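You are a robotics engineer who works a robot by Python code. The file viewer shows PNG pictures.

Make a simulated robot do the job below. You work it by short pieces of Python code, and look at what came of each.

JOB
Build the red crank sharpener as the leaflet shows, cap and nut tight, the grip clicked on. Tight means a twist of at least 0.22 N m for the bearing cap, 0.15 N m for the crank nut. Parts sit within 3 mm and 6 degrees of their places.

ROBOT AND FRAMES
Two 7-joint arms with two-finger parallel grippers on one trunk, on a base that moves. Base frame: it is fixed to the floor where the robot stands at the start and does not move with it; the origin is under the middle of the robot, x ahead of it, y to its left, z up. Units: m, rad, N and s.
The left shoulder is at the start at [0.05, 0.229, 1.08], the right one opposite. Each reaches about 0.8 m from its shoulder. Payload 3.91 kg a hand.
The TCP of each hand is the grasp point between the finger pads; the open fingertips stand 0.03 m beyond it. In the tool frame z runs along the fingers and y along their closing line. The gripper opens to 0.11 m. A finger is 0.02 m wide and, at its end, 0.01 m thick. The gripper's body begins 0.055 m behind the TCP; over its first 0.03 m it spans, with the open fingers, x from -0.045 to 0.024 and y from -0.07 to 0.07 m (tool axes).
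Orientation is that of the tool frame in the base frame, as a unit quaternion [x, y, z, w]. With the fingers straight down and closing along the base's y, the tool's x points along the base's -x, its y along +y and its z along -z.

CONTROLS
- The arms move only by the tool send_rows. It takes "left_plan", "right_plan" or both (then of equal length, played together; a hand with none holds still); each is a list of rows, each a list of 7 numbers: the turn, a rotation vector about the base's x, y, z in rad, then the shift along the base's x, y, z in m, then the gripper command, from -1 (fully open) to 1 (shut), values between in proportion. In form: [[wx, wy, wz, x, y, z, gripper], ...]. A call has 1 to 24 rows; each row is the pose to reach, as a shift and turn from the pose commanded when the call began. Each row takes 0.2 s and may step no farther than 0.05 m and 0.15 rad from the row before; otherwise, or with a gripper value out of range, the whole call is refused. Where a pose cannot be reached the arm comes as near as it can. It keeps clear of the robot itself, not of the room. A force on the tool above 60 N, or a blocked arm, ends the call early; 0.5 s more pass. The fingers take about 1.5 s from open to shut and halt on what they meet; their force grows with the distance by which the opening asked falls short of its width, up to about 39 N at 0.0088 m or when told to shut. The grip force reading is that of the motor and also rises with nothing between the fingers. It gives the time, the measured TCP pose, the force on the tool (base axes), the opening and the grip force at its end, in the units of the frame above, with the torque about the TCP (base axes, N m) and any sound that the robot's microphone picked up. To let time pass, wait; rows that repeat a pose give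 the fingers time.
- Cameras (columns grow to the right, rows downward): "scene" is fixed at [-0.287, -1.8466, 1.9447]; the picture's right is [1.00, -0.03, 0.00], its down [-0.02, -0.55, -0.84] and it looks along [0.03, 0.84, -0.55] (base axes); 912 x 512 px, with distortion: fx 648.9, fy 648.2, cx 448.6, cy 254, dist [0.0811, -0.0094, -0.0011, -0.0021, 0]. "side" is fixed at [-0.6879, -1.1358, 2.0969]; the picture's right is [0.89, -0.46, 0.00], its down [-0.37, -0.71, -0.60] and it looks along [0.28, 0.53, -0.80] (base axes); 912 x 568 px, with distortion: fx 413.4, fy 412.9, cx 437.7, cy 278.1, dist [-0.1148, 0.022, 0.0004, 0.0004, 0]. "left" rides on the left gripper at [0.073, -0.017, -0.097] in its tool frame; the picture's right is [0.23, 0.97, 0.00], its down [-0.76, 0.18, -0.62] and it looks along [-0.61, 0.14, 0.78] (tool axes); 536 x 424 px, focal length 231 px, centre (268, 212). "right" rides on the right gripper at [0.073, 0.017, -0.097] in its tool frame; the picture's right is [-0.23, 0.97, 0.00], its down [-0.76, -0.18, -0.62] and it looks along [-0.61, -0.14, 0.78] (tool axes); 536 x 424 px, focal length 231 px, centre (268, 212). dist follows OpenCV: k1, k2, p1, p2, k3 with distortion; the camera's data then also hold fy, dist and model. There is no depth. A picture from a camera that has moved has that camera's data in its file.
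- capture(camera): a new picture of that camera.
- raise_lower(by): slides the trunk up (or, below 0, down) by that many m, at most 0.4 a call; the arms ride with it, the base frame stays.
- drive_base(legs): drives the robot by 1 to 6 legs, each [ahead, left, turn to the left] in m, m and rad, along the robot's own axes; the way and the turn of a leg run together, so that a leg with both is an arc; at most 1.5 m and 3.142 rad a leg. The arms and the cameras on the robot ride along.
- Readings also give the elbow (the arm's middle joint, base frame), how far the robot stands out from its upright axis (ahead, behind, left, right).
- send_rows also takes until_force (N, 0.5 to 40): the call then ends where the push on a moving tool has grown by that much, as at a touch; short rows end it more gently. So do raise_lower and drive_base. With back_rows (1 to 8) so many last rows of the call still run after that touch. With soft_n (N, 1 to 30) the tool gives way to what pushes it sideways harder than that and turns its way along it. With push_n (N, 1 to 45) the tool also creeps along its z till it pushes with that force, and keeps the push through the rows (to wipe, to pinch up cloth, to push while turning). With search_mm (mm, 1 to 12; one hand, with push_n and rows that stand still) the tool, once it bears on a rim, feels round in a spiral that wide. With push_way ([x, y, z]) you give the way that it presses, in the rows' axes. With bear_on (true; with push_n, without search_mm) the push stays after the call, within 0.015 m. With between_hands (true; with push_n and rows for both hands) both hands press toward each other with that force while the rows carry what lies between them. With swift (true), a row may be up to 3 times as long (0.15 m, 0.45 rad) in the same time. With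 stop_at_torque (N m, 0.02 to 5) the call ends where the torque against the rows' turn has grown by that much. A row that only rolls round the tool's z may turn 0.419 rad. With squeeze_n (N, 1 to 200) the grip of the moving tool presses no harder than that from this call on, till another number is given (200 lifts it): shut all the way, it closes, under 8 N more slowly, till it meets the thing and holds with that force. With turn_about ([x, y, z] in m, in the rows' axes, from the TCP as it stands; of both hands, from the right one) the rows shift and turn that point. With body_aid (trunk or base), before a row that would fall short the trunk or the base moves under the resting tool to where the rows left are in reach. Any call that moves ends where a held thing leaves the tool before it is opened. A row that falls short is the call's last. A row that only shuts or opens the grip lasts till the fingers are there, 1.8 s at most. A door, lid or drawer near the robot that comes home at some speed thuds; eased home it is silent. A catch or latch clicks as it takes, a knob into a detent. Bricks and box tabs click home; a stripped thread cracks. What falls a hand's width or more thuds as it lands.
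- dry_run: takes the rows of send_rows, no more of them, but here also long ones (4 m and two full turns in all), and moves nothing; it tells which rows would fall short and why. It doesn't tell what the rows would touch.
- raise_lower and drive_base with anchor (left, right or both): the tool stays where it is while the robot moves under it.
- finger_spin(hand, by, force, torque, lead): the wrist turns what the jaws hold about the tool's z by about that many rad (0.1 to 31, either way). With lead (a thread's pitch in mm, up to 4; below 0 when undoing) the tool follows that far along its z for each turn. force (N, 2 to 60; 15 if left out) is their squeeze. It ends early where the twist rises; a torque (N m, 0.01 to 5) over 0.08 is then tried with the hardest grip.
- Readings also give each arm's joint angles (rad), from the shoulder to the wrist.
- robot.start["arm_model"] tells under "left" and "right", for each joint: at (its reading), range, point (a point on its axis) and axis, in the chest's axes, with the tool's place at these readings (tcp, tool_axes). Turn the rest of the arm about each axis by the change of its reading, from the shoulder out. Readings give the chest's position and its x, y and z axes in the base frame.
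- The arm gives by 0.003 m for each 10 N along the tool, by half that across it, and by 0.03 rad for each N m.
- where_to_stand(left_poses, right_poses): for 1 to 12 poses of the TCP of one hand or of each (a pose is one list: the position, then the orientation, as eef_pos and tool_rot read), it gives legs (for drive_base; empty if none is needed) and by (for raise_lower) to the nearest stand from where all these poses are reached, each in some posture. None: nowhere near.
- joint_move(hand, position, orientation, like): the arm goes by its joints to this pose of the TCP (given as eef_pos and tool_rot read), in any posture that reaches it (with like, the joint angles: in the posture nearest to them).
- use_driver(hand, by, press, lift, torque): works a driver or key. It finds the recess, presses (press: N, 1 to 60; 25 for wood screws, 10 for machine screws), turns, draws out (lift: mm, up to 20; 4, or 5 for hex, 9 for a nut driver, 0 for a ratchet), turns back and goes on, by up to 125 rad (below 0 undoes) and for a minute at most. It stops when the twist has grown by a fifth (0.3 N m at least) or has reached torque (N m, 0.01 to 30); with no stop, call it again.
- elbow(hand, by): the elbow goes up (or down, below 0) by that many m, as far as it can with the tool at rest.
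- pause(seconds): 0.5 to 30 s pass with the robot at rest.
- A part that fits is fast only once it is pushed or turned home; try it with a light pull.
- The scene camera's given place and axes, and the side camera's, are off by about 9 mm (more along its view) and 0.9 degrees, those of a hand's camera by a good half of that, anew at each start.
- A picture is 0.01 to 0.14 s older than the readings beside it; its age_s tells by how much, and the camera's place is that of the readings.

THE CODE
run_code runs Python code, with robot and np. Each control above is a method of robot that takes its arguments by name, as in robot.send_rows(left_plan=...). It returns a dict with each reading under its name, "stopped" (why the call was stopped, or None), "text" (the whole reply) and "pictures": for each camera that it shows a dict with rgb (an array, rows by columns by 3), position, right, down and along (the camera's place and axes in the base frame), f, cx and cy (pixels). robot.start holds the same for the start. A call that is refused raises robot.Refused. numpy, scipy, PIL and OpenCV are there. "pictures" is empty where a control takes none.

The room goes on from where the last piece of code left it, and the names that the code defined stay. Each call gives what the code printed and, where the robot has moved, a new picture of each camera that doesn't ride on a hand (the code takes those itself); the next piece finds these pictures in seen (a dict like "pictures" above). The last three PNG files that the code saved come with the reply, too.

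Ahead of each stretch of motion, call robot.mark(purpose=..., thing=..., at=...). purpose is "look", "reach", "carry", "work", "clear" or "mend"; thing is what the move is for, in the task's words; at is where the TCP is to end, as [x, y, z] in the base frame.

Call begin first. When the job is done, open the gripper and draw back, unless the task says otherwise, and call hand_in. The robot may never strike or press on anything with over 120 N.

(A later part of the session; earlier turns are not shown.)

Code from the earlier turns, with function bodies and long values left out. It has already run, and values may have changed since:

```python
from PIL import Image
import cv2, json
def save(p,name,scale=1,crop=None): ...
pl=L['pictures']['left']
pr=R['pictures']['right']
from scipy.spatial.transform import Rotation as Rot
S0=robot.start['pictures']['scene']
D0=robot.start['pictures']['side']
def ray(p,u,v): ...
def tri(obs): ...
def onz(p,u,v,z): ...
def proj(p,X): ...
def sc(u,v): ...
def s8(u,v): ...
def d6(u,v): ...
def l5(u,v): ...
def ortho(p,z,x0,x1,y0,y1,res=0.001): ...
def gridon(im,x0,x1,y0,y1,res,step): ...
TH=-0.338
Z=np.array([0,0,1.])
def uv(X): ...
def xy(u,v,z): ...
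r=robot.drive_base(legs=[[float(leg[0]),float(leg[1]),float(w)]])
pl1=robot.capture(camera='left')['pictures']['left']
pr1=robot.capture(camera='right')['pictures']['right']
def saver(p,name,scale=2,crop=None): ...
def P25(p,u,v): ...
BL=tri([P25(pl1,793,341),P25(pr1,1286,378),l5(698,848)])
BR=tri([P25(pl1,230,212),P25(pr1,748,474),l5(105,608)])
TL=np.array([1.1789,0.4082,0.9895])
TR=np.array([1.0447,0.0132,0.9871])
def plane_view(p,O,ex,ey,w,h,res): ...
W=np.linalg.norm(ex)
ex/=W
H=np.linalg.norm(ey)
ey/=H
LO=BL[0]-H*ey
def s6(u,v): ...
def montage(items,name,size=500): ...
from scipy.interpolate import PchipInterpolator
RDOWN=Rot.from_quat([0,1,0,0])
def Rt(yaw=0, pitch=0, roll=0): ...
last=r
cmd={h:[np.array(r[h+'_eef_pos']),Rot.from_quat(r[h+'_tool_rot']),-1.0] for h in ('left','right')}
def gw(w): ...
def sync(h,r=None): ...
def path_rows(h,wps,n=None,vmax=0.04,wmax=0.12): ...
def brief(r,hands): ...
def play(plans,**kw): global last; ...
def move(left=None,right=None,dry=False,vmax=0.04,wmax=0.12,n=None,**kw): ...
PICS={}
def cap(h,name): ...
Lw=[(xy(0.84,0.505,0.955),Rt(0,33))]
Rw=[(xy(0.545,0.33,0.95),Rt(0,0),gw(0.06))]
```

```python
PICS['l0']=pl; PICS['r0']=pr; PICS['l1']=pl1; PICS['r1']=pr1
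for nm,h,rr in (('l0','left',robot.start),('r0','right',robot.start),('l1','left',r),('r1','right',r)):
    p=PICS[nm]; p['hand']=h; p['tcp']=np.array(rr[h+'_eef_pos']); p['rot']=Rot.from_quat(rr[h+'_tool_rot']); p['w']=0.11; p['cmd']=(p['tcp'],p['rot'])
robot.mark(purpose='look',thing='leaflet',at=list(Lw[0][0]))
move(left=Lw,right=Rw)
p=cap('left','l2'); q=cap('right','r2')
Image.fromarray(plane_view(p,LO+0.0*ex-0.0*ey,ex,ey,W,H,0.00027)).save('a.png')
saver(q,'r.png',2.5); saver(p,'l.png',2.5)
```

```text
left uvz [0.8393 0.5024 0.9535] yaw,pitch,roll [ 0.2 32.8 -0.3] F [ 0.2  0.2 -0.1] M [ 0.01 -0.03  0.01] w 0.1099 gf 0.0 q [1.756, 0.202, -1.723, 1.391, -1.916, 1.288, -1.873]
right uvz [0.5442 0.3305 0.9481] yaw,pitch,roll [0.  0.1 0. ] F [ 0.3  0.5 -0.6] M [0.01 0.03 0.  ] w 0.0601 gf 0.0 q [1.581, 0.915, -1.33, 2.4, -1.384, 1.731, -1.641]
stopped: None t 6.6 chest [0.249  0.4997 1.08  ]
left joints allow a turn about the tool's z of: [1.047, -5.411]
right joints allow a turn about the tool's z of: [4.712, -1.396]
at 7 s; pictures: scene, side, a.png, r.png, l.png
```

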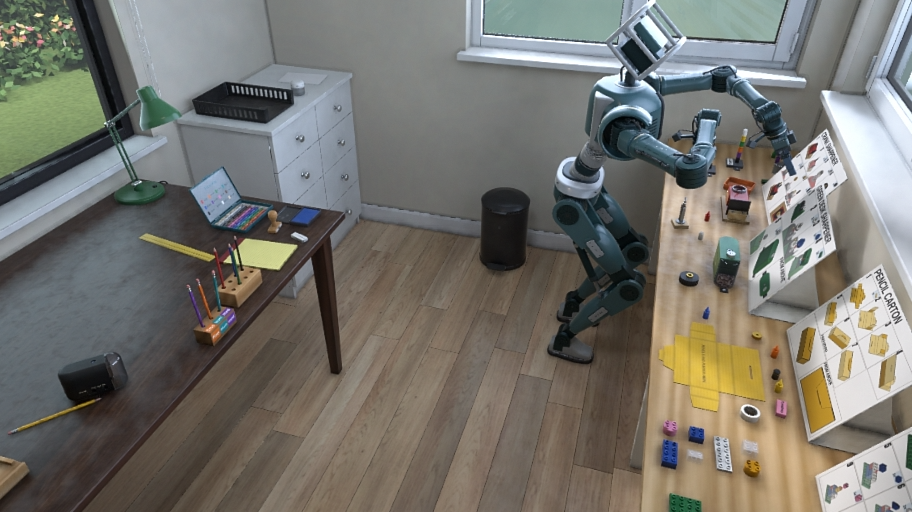

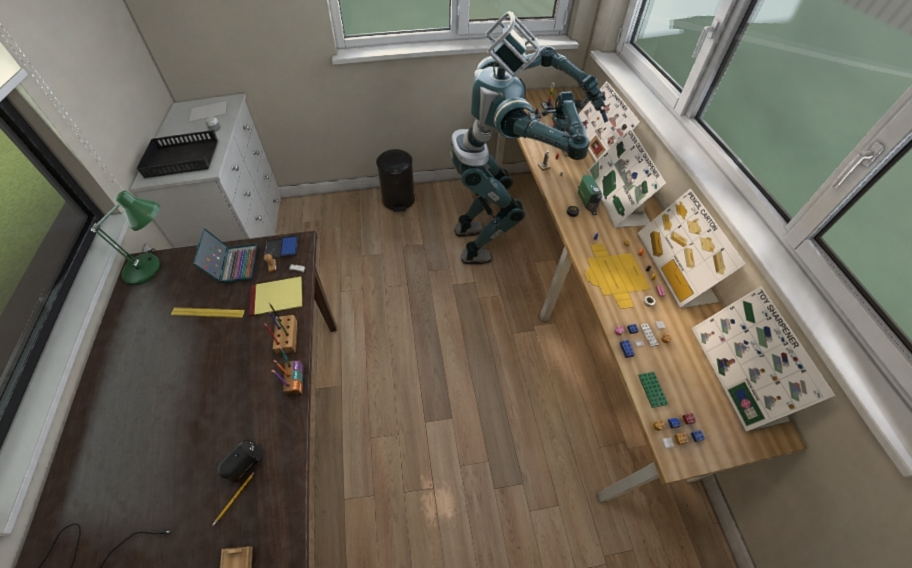

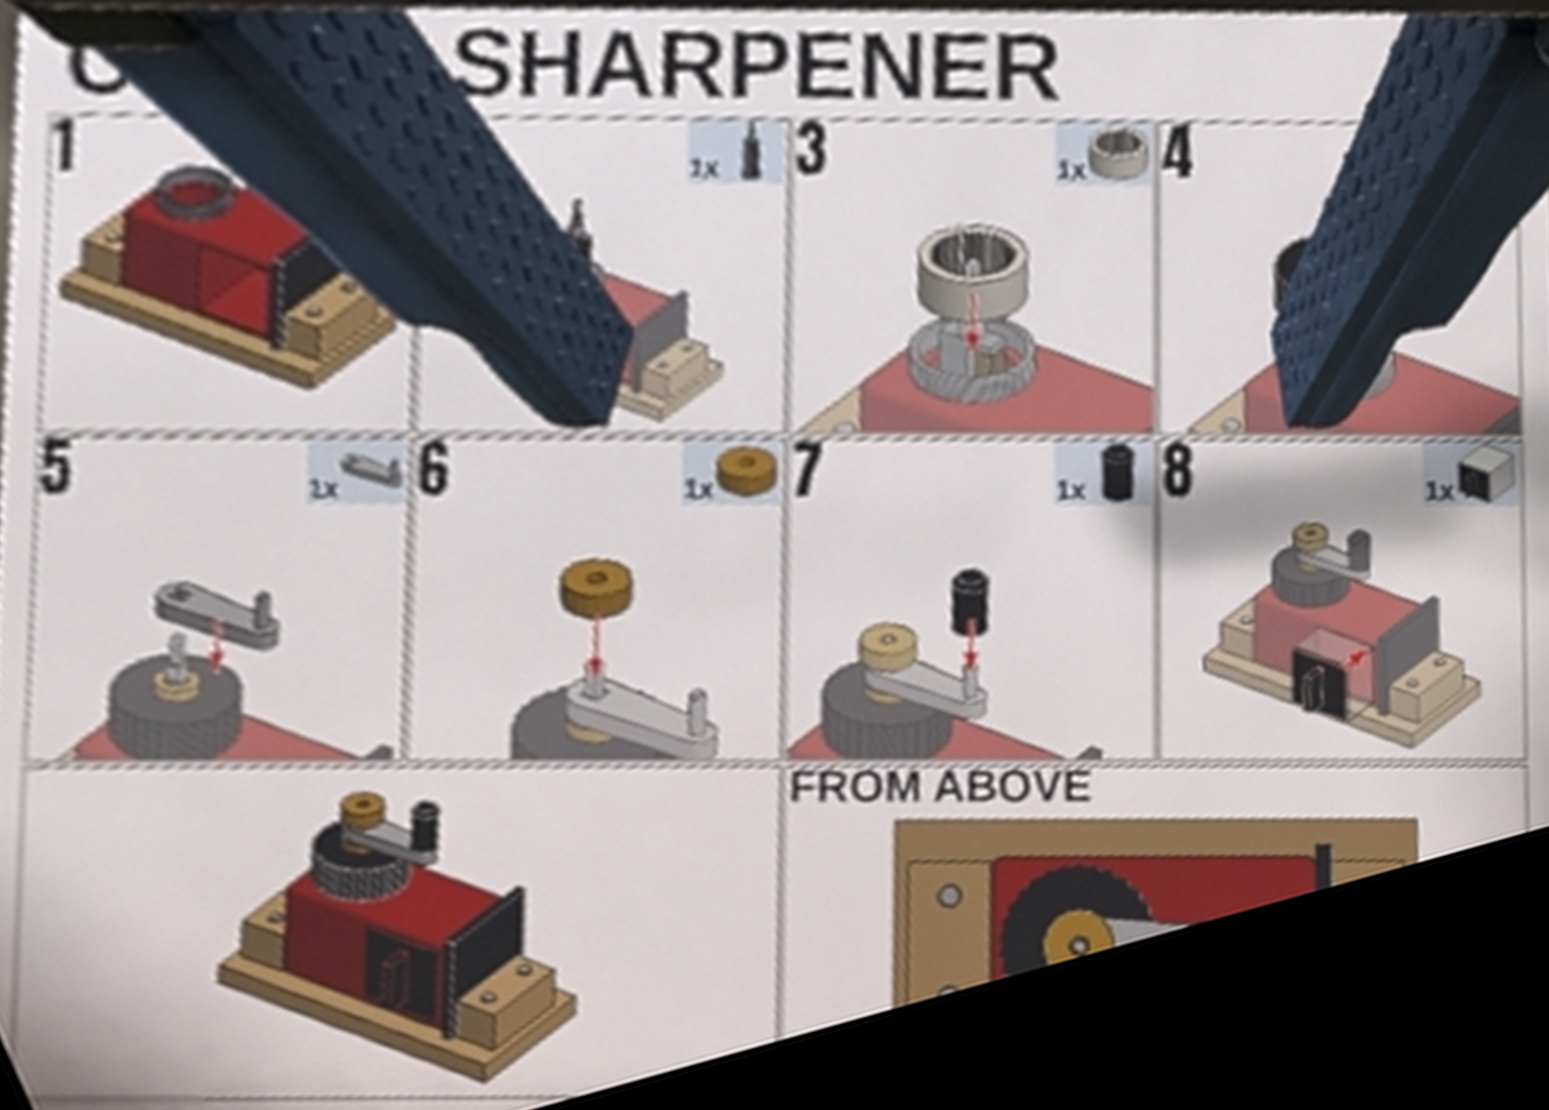

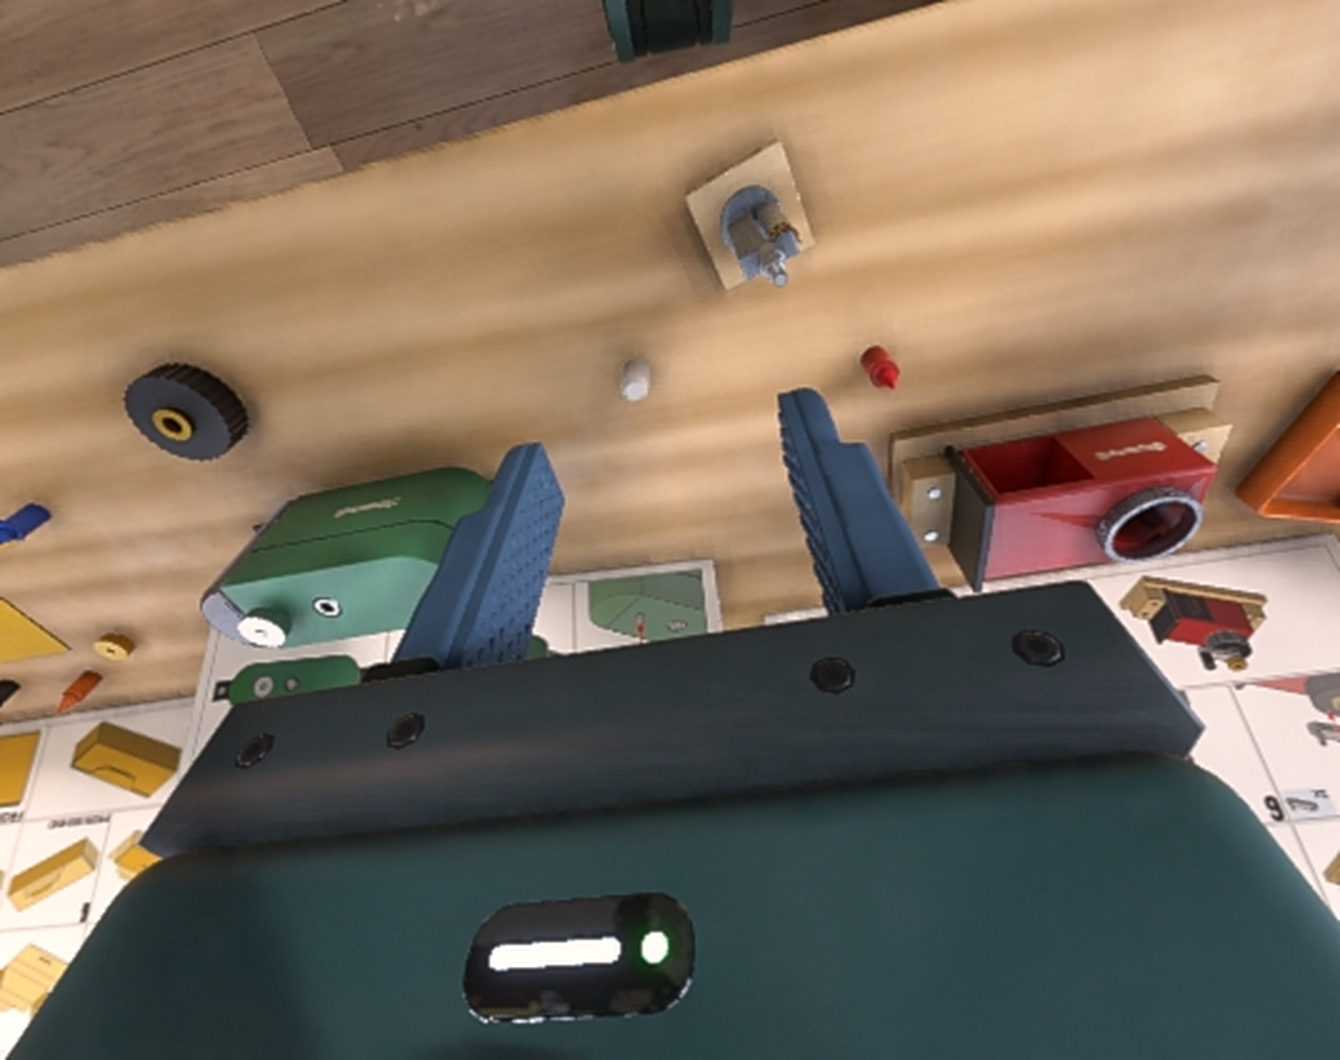

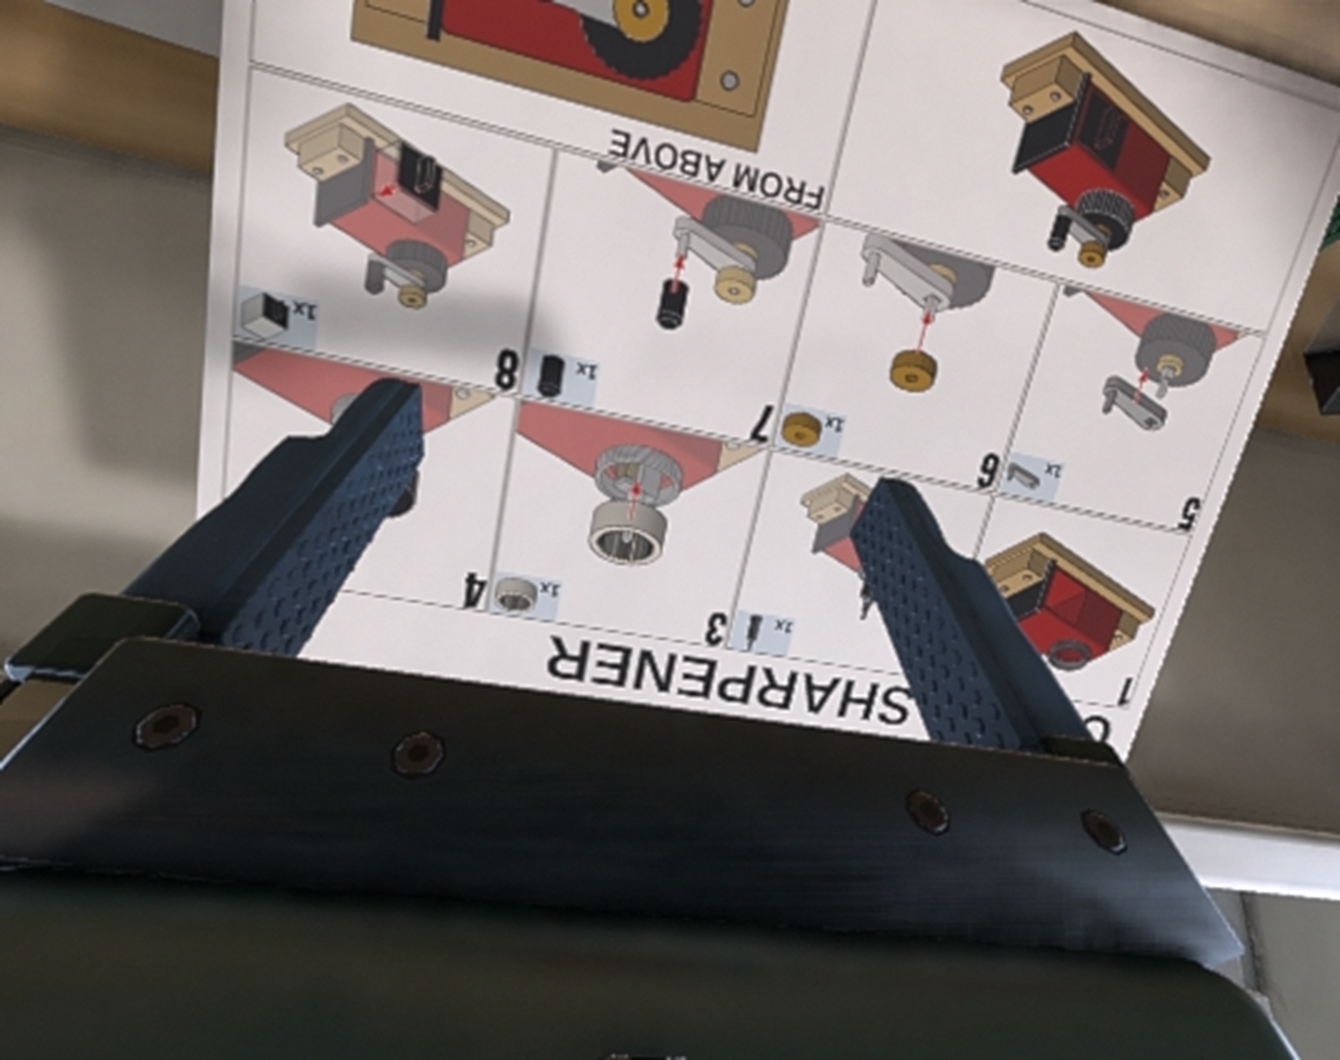

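```python
def stack(h,n=6):
    ims=[robot.capture(camera=h)['pictures'][h]['rgb'].astype(float) for _ in range(n)]
    return np.mean(ims,0)
PICS['l2']['rgb']=stack('left'); PICS['r2']['rgb']=stack('right')
p=PICS['l2']
im=plane_view(p,LO+0.225*ex+0.03*ey,ex,ey,0.10,0.09,0.00009); Image.fromarray(im).save('a.png')
im=plane_view(p,LO+0.02*ex+0.14*ey,ex,ey,0.19,0.07,0.00012); Image.fromarray(im).save('b.png')
saver(PICS['r2'],'c.png',14,(268,50,338,122))
```

```text
at 7 s; pictures: a.png, b.png, c.png
```

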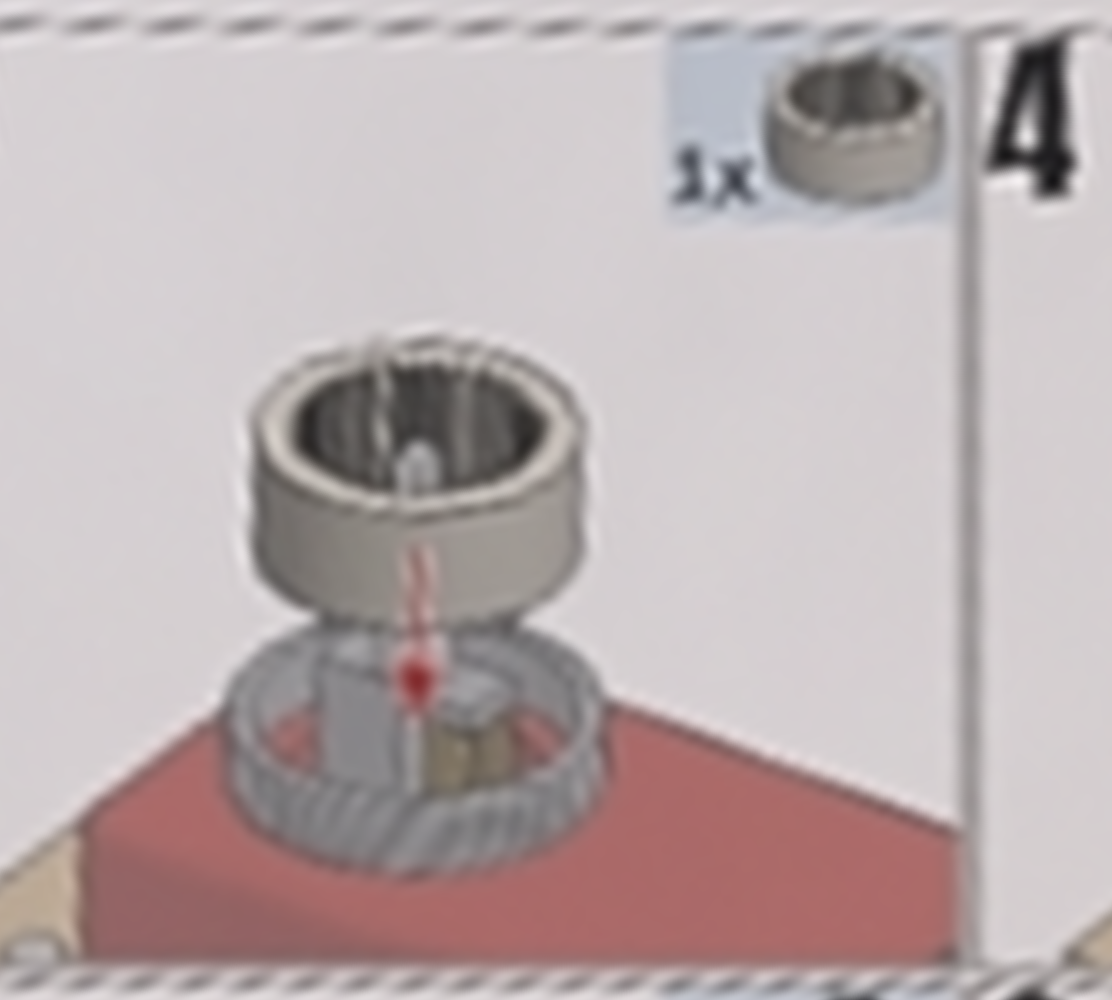

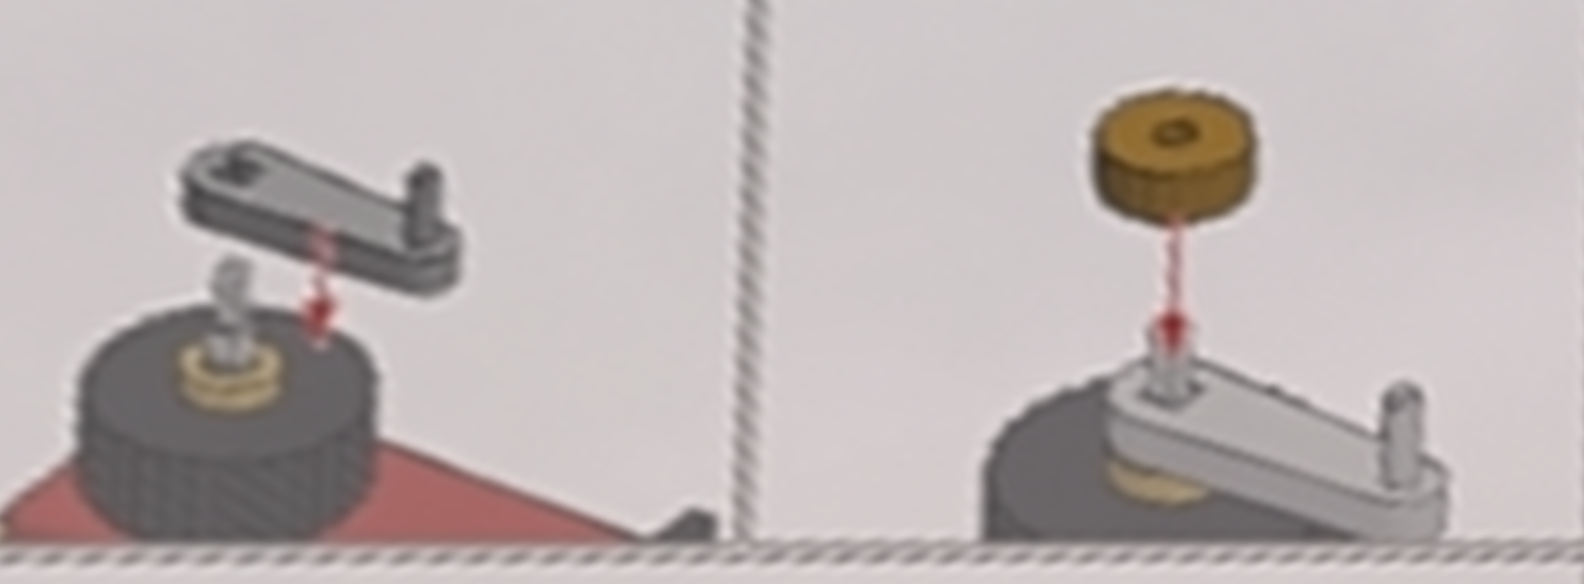

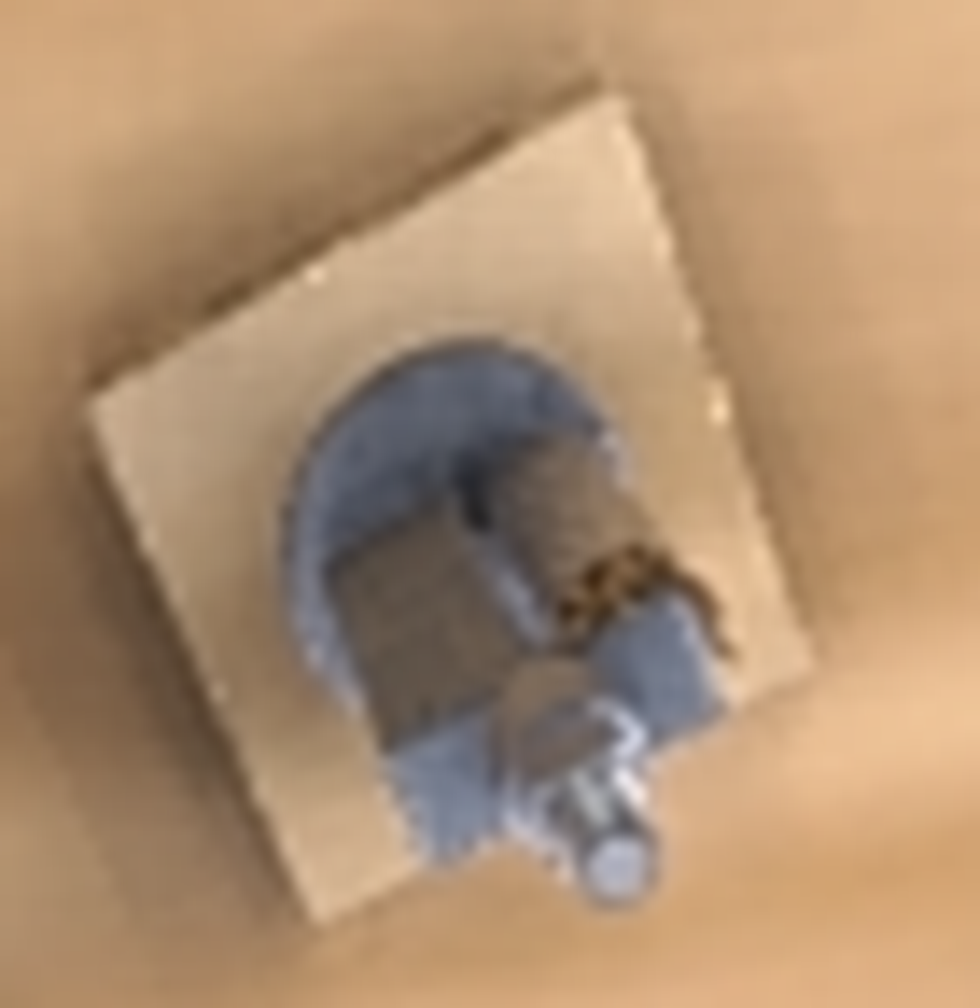

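```python
def C(name,x0,y0,sc,u,v): return (PICS[name],x0+(u+0.5)/sc-0.5,y0+(v+0.5)/sc-0.5)
tip=[C('r2',268,50,14,618,868),C('r0',436,154,500/68,945-500,402),C('l0',243,126,500/52,247,440)]
X,e=tri(tip); print(uv(X),e)
X,e=tri(tip[:2]); print(uv(X),e)
for a,b in [((88,402),(582-500,100)),((615,90),(797-500,95)),((320,925),(553-500,267))]:
    X,e=tri([C('r2',268,50,14,*a),C('r0',436,154,500/68,*b)]); print(uv(X),e)
X,e=tri([P25(PICS['r2'],1149,524),P25(pr1,1099,326),(pr,1004/2,538/2)]); print('collar',uv(X),e)
```

```text
[0.5398 0.3724 0.8265] [0.0020621279986495836, 0.0008088720208485645, 0.0027670649247519843]
[0.5386 0.3723 0.8257] [0.0007094439007750869, 0.0007094439007749991]
[0.5218 0.3431 0.7134] [0.0003884066056234032, 0.00038840660562338146]
[0.5085 0.3904 0.7247] [0.0011527904625731056, 0.0011527904625731784]
[0.5682 0.3556 0.7253] [0.0007162486610331061, 0.0007162486610330621]
collar [0.7308 0.5664 0.7903] [0.0020529876216333516, 0.0006739434631555044, 0.0017569191304174614]
at 7 s; pictures: none, as the robot has not moved
```

```python
Lw=[(xy(0.67,0.735,0.90),Rt(-50,18))]; Rw=[(xy(0.539,0.372,0.895),Rt(-80,0),gw(0.045))]
d=move(left=Lw,right=Rw,dry=True)
d2=move(right=Rw+[(xy(0.539,0.372,0.84),Rt(-162,0))],dry=True)
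if 'every row' in d['text'] and 'every row' in d2['text']:
    robot.mark(purpose='reach',thing='cutter carrier',at=list(Rw[0][0]))
    move(left=Lw,right=Rw)
    p=cap('left','l3'); q=cap('right','r3'); p['rgb']=stack('left',4); q['rgb']=stack('right',4)
    saver(q,'r.png',2.5); saver(p,'l.png',2.5)
```

```text
15 rows: left hand would fall short: row 15 (row 15: joint 7 at its end (1 is at the shoulder); short by 0.012 m and 0.035 rad; another posture of the arm reaches the last pose; with body_aid the robot looks for a place from which the rows are in reach)
30 rows: every row is in reach
at 7 s; pictures: scene, side
```

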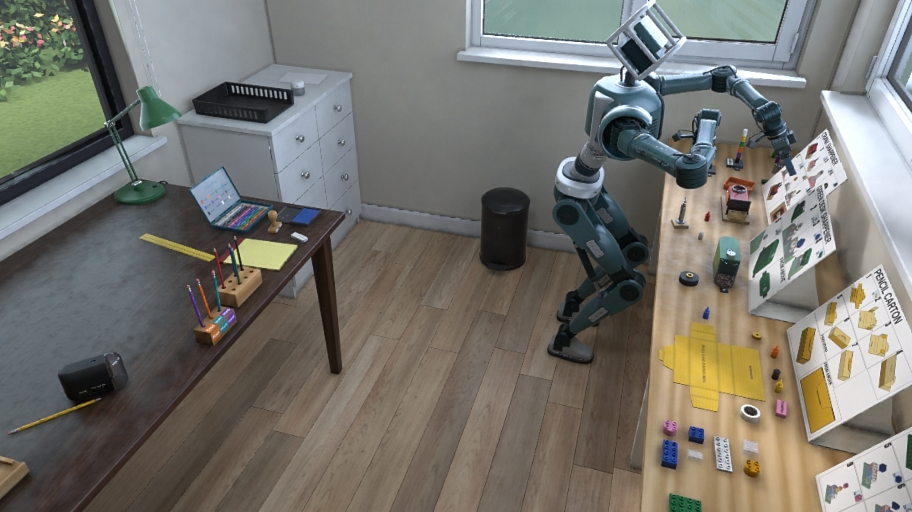

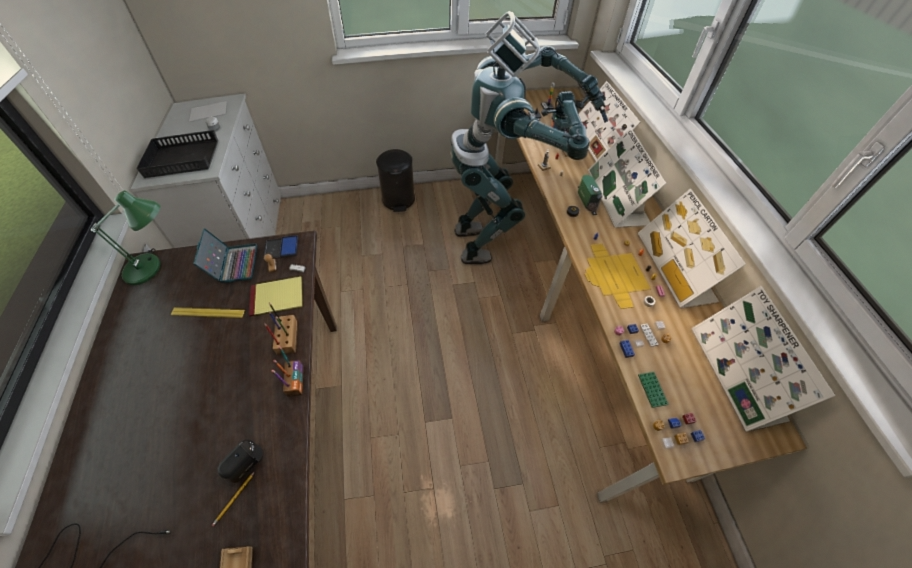

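```python
def mount_from(p):
    Rm=p['rot'].inv()
    return Rm.apply(p['position']-p['tcp']), Rm.apply(np.array([p['right'],p['down'],p['along']])).T
MOUNT0={}
for h,nms in (('left',['l0','l1','l2']),('right',['r0','r1','r2'])):
    for nm in nms: 
        t,Rm=mount_from(PICS[nm]); print(nm,t,Rot.from_matrix(Rm).as_rotvec())
    ts=[mount_from(PICS[nm]) for nm in nms]
    MOUNT0[h]=(np.mean([t for t,_ in ts],0),Rot.from_matrix(np.array([m for _,m in ts])).mean())
MOUNT={h:MOUNT0[h] for h in MOUNT0}
def vcam(h,pos,Rr,mount=None):
    t,Rm=(mount or MOUNT)[h]; M=(Rr*Rm).as_matrix()
    return dict(position=pos+Rr.apply(t),right=M[:,0],down=M[:,1],along=M[:,2],f=231.1,cx=268.,cy=212.)
col=xy(0.731,0.566,0.792)
for pose in [((0.70,0.73,0.88),(-25,10)),((0.72,0.73,0.86),(-25,20)),((0.66,0.72,0.87),(-28,25)),((0.72,0.72,0.85),(-20,25))]:
    c=vcam('left',xy(*pose[0]),Rt(*pose[1])); print(pose,uv(c['position']),np.linalg.norm(c['position']-col),proj(c,[col,col+0.03*Z,col+0.07*Z]).round().tolist())
    move(left=[(xy(*pose[0]),Rt(*pose[1]))],dry=True)
```

```text
l0 [ 0.0738 -0.0183 -0.0962] [-0.5699 -0.4528  1.2877]
l1 [ 0.0731 -0.019  -0.0961] [-0.5681 -0.4514  1.2888]
l2 [ 0.0725 -0.017  -0.0985] [-0.5694 -0.449   1.2896]
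r0 [ 0.0745  0.0168 -0.0976] [-0.4799 -0.6019  1.724 ]
r1 [ 0.073   0.016  -0.0967] [-0.4776 -0.6028  1.7247]
r2 [ 0.0744  0.0165 -0.0996] [-0.4813 -0.6033  1.7226]
((0.7, 0.73, 0.88), (-25, 10)) [0.6118 0.7511 0.9627] 0.278634217646239 [[120.0, 183.0], [105.0, 205.0], [80.0, 241.0]]
9 rows: every row is in reach
((0.72, 0.73, 0.86), (-25, 20)) [0.62   0.7566 0.9261] 0.2581358038645172 [[98.0, 161.0], [81.0, 188.0], [53.0, 232.0]]
9 rows: every row is in reach
((0.66, 0.72, 0.87), (-28, 25)) [0.5568 0.7544 0.9269] 0.2898786430535791 [[163.0, 184.0], [155.0, 207.0], [142.0, 243.0]]
10 rows: every row is in reach
((0.72, 0.72, 0.85), (-20, 25)) [0.613  0.7397 0.9069] 0.239342634595801 [[88.0, 148.0], [70.0, 179.0], [41.0, 229.0]]
9 rows: every row is in reach
at 7 s; pictures: scene, side
```

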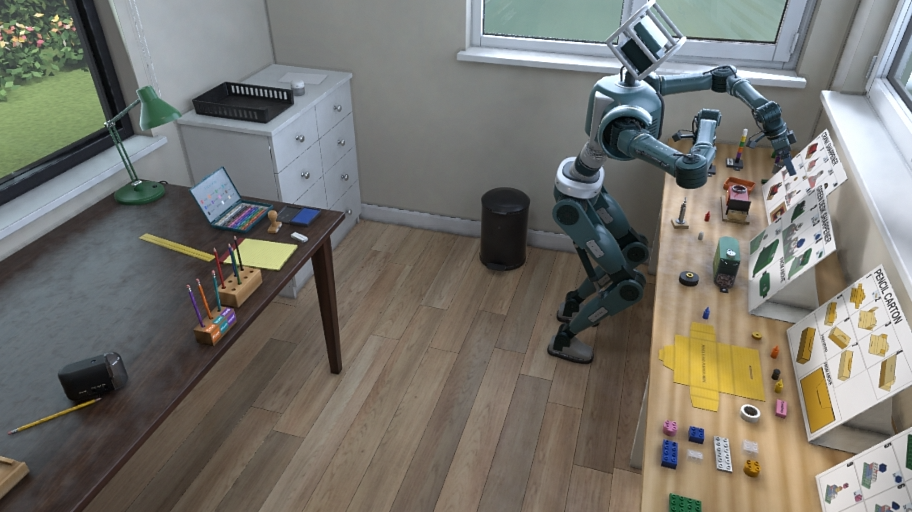

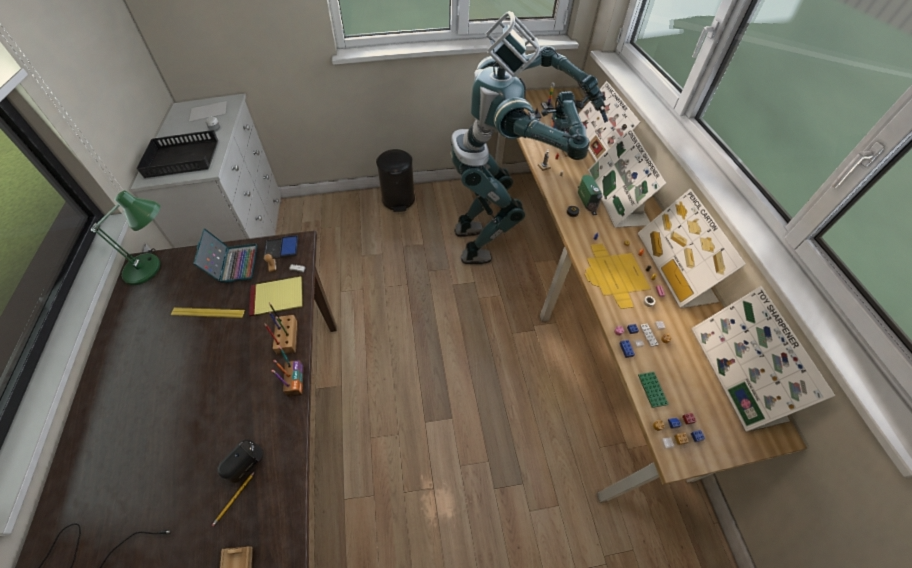

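```python
for nm in PICS: print(nm,PICS[nm]['position'])
Lw=[(xy(0.725,0.745,0.86),Rt(-22,25),gw(0.07))]; Rw=[(xy(0.539,0.372,0.895),Rt(-80,0),gw(0.045))]
robot.mark(purpose='reach',thing='cutter carrier',at=list(Rw[0][0]))
move(left=Lw,right=Rw)
p=cap('left','l3'); q=cap('right','r3'); p['rgb']=stack('left',4); q['rgb']=stack('right',4)
saver(q,'r.png',2.5); saver(p,'l.png',2.5)
```

```text
l0 [0.4461 0.1267 1.1833]
r0 [ 0.3038 -0.1578  1.1427]
l1 [0.8624 0.3608 1.1835]
r1 [0.6351 0.1372 1.1426]
l2 [0.845  0.2178 0.9971]
r2 [0.5581 0.1715 1.0476]
left uvz [0.7251 0.7437 0.8585] yaw,pitch,roll [-22.1  25.1  -0. ] F [-0.5 -0.4  0.2] M [0.   0.   0.04] w 0.0698 gf 0.0 q [1.655, 1.103, -1.84, 2.018, -1.874, 1.007, -2.519]
right uvz [0.5386 0.3716 0.8952] yaw,pitch,roll [-79.9   0.2   0. ] F [-0.2  0.6 -0.5] M [-0.01 -0.03 -0.01] w 0.0447 gf 0.1 q [1.508, 0.756, -1.496, 2.393, -1.58, 1.63, -0.112]
stopped: None t 10.2 chest [0.2486 0.4991 1.0804]
left joints allow a turn about the tool's z of: [0.524, -5.585]
right joints allow a turn about the tool's z of: [2.967, -2.793]
at 10 s; pictures: scene, side, r.png, l.png
```

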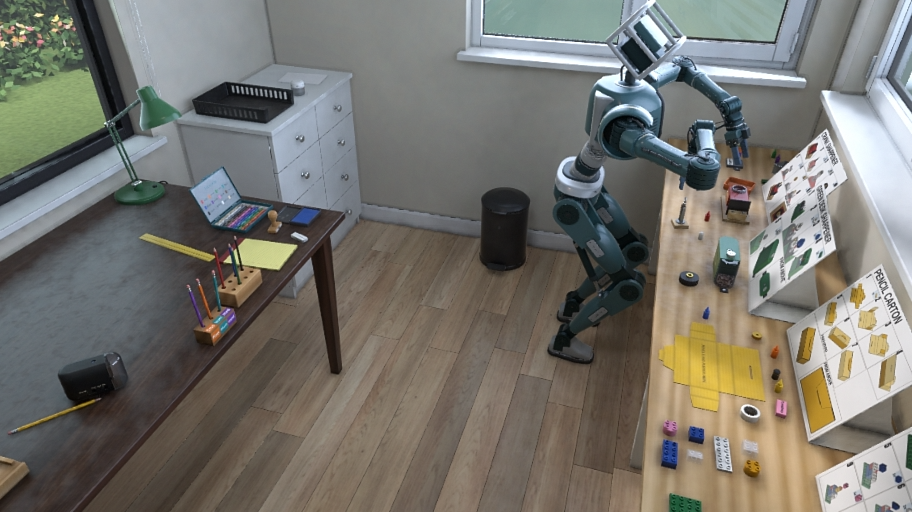

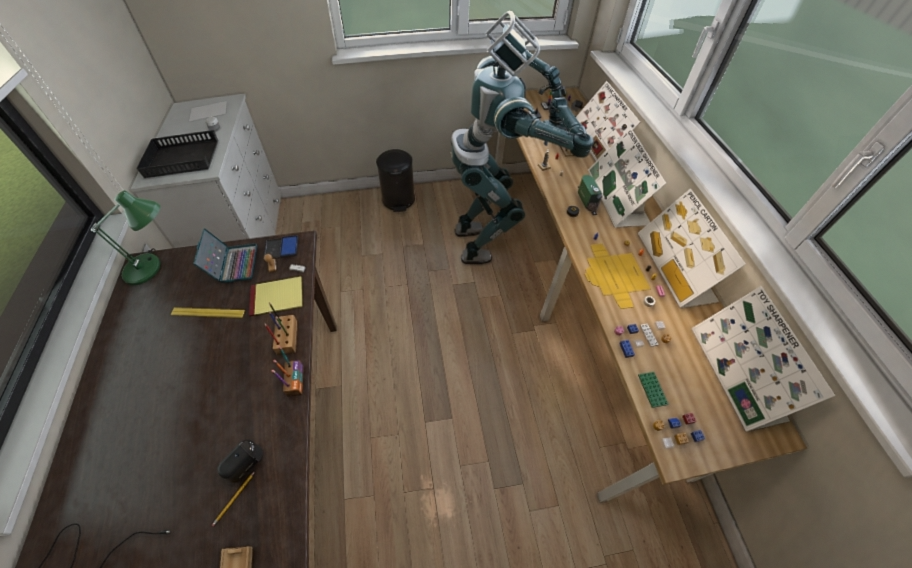

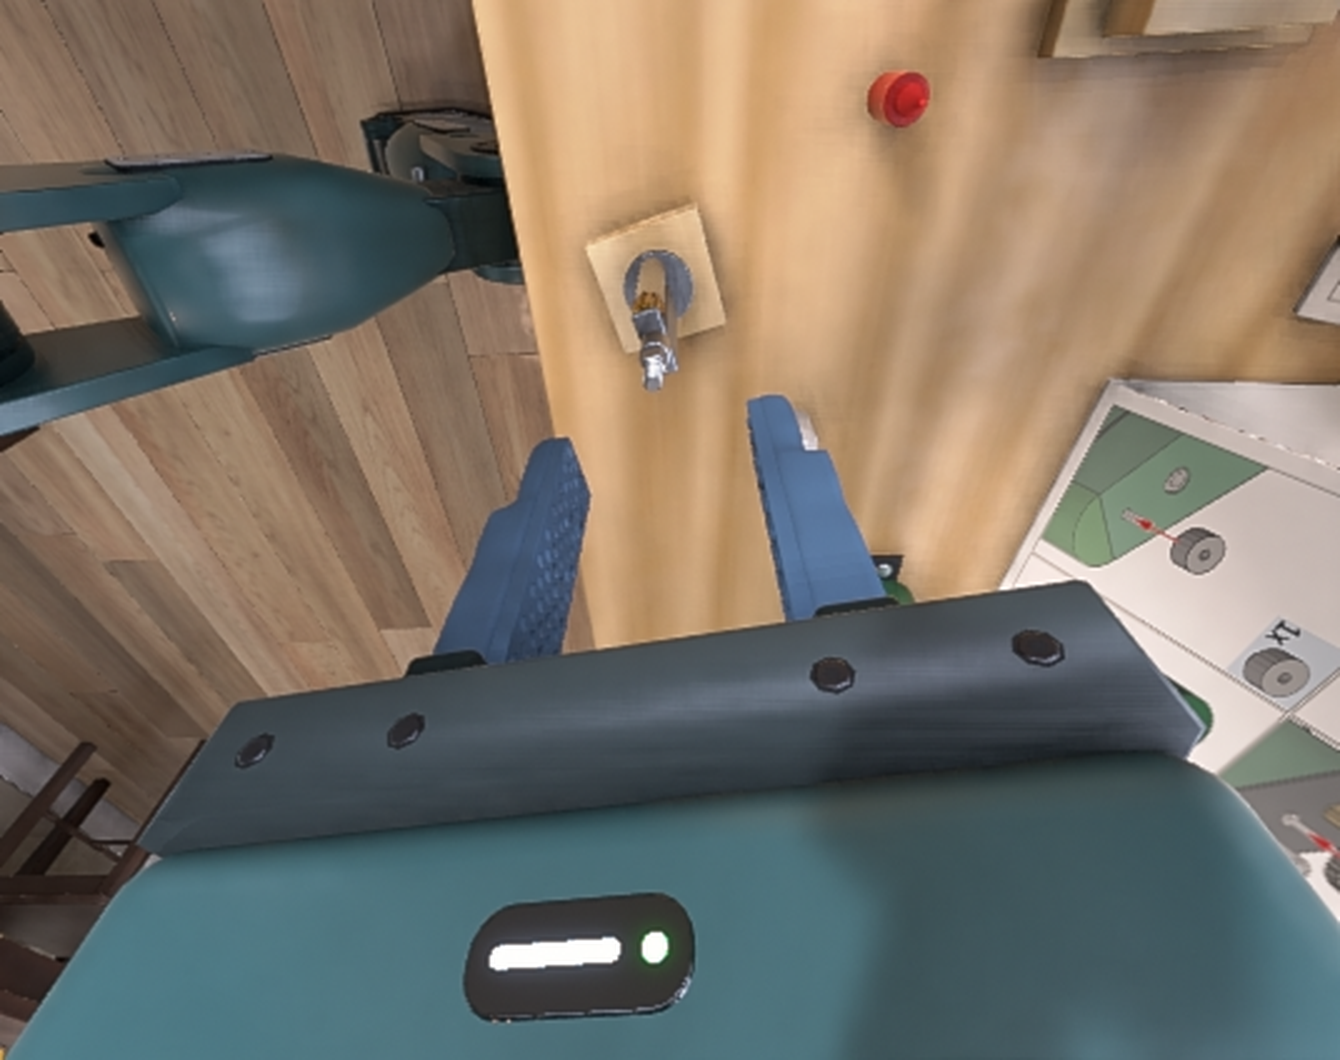

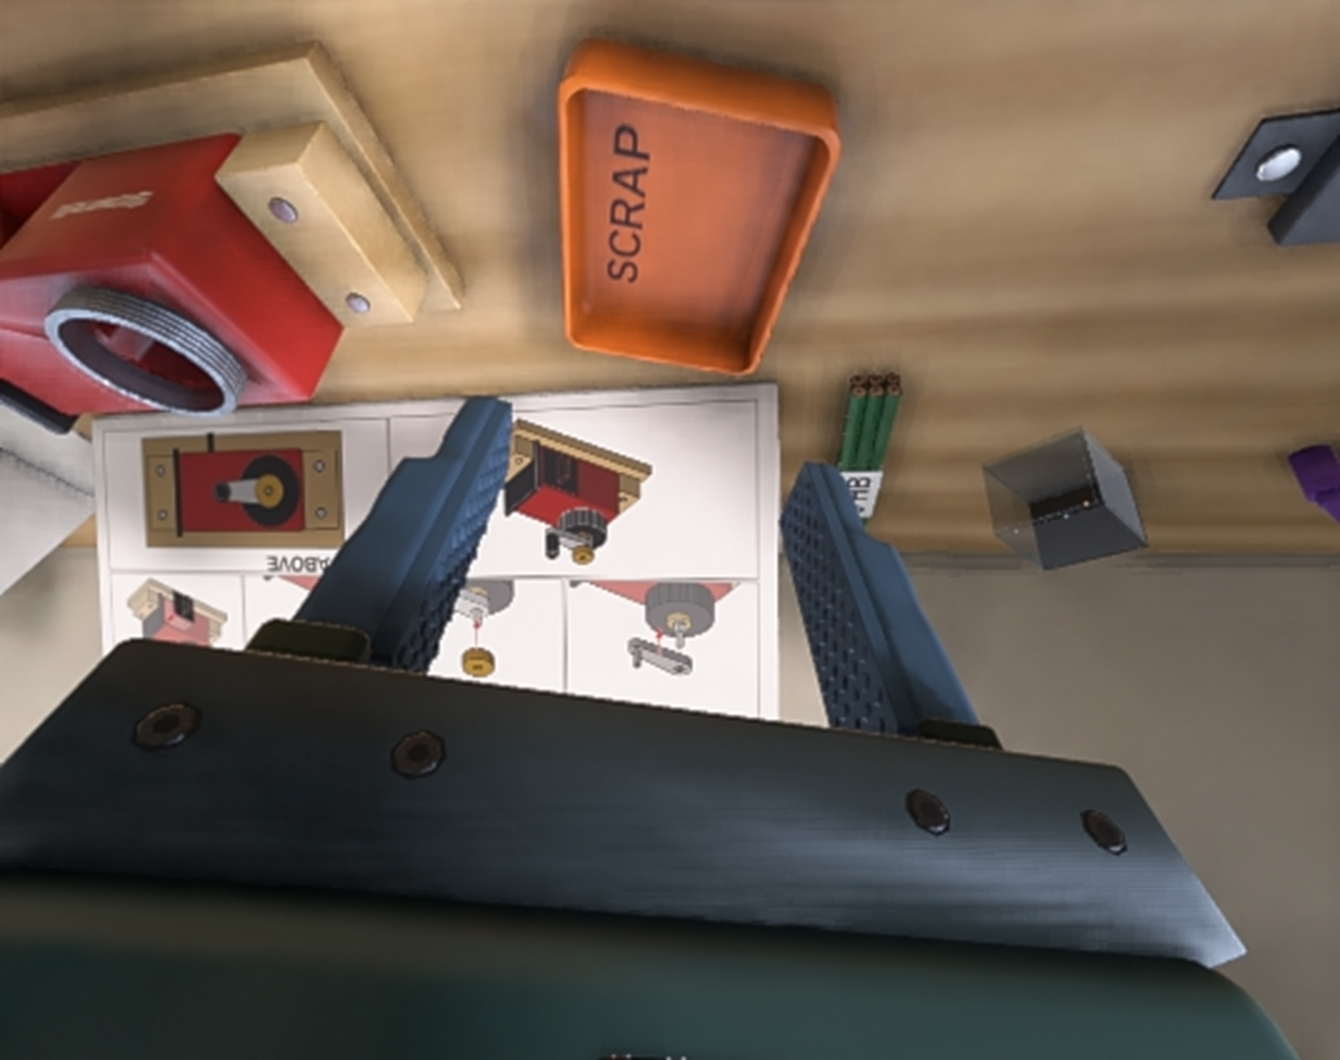

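```python
Rw=[(xy(0.539,0.372,0.862),Rt(-162,0),gw(0.035))]
robot.mark(purpose='reach',thing='cutter carrier',at=list(Rw[0][0]))
move(right=Rw)
q=cap('right','r4'); q['rgb']=stack('right',4)
saver(q,'r.png',2.5)
saver(PICS['r3'],'a.png',12,(225,75,300,165)); saver(PICS['r4'],'b.png',11,(220,85,305,190))
```

```text
right uvz [0.5386 0.3716 0.8611] yaw,pitch,roll [-162.1    0.1   -0.2] F [ 0.2  0.3 -0.7] M [-0.02  0.    0.01] w 0.0354 gf 0.0 q [1.41, 0.761, -1.539, 2.382, -1.705, 1.597, 1.306]
stopped: None t 13.7 chest [0.2486 0.4991 1.0808]
right joints allow a turn about the tool's z of: [1.745, -4.189]
at 14 s; pictures: scene, side, r.png, a.png, b.png
```

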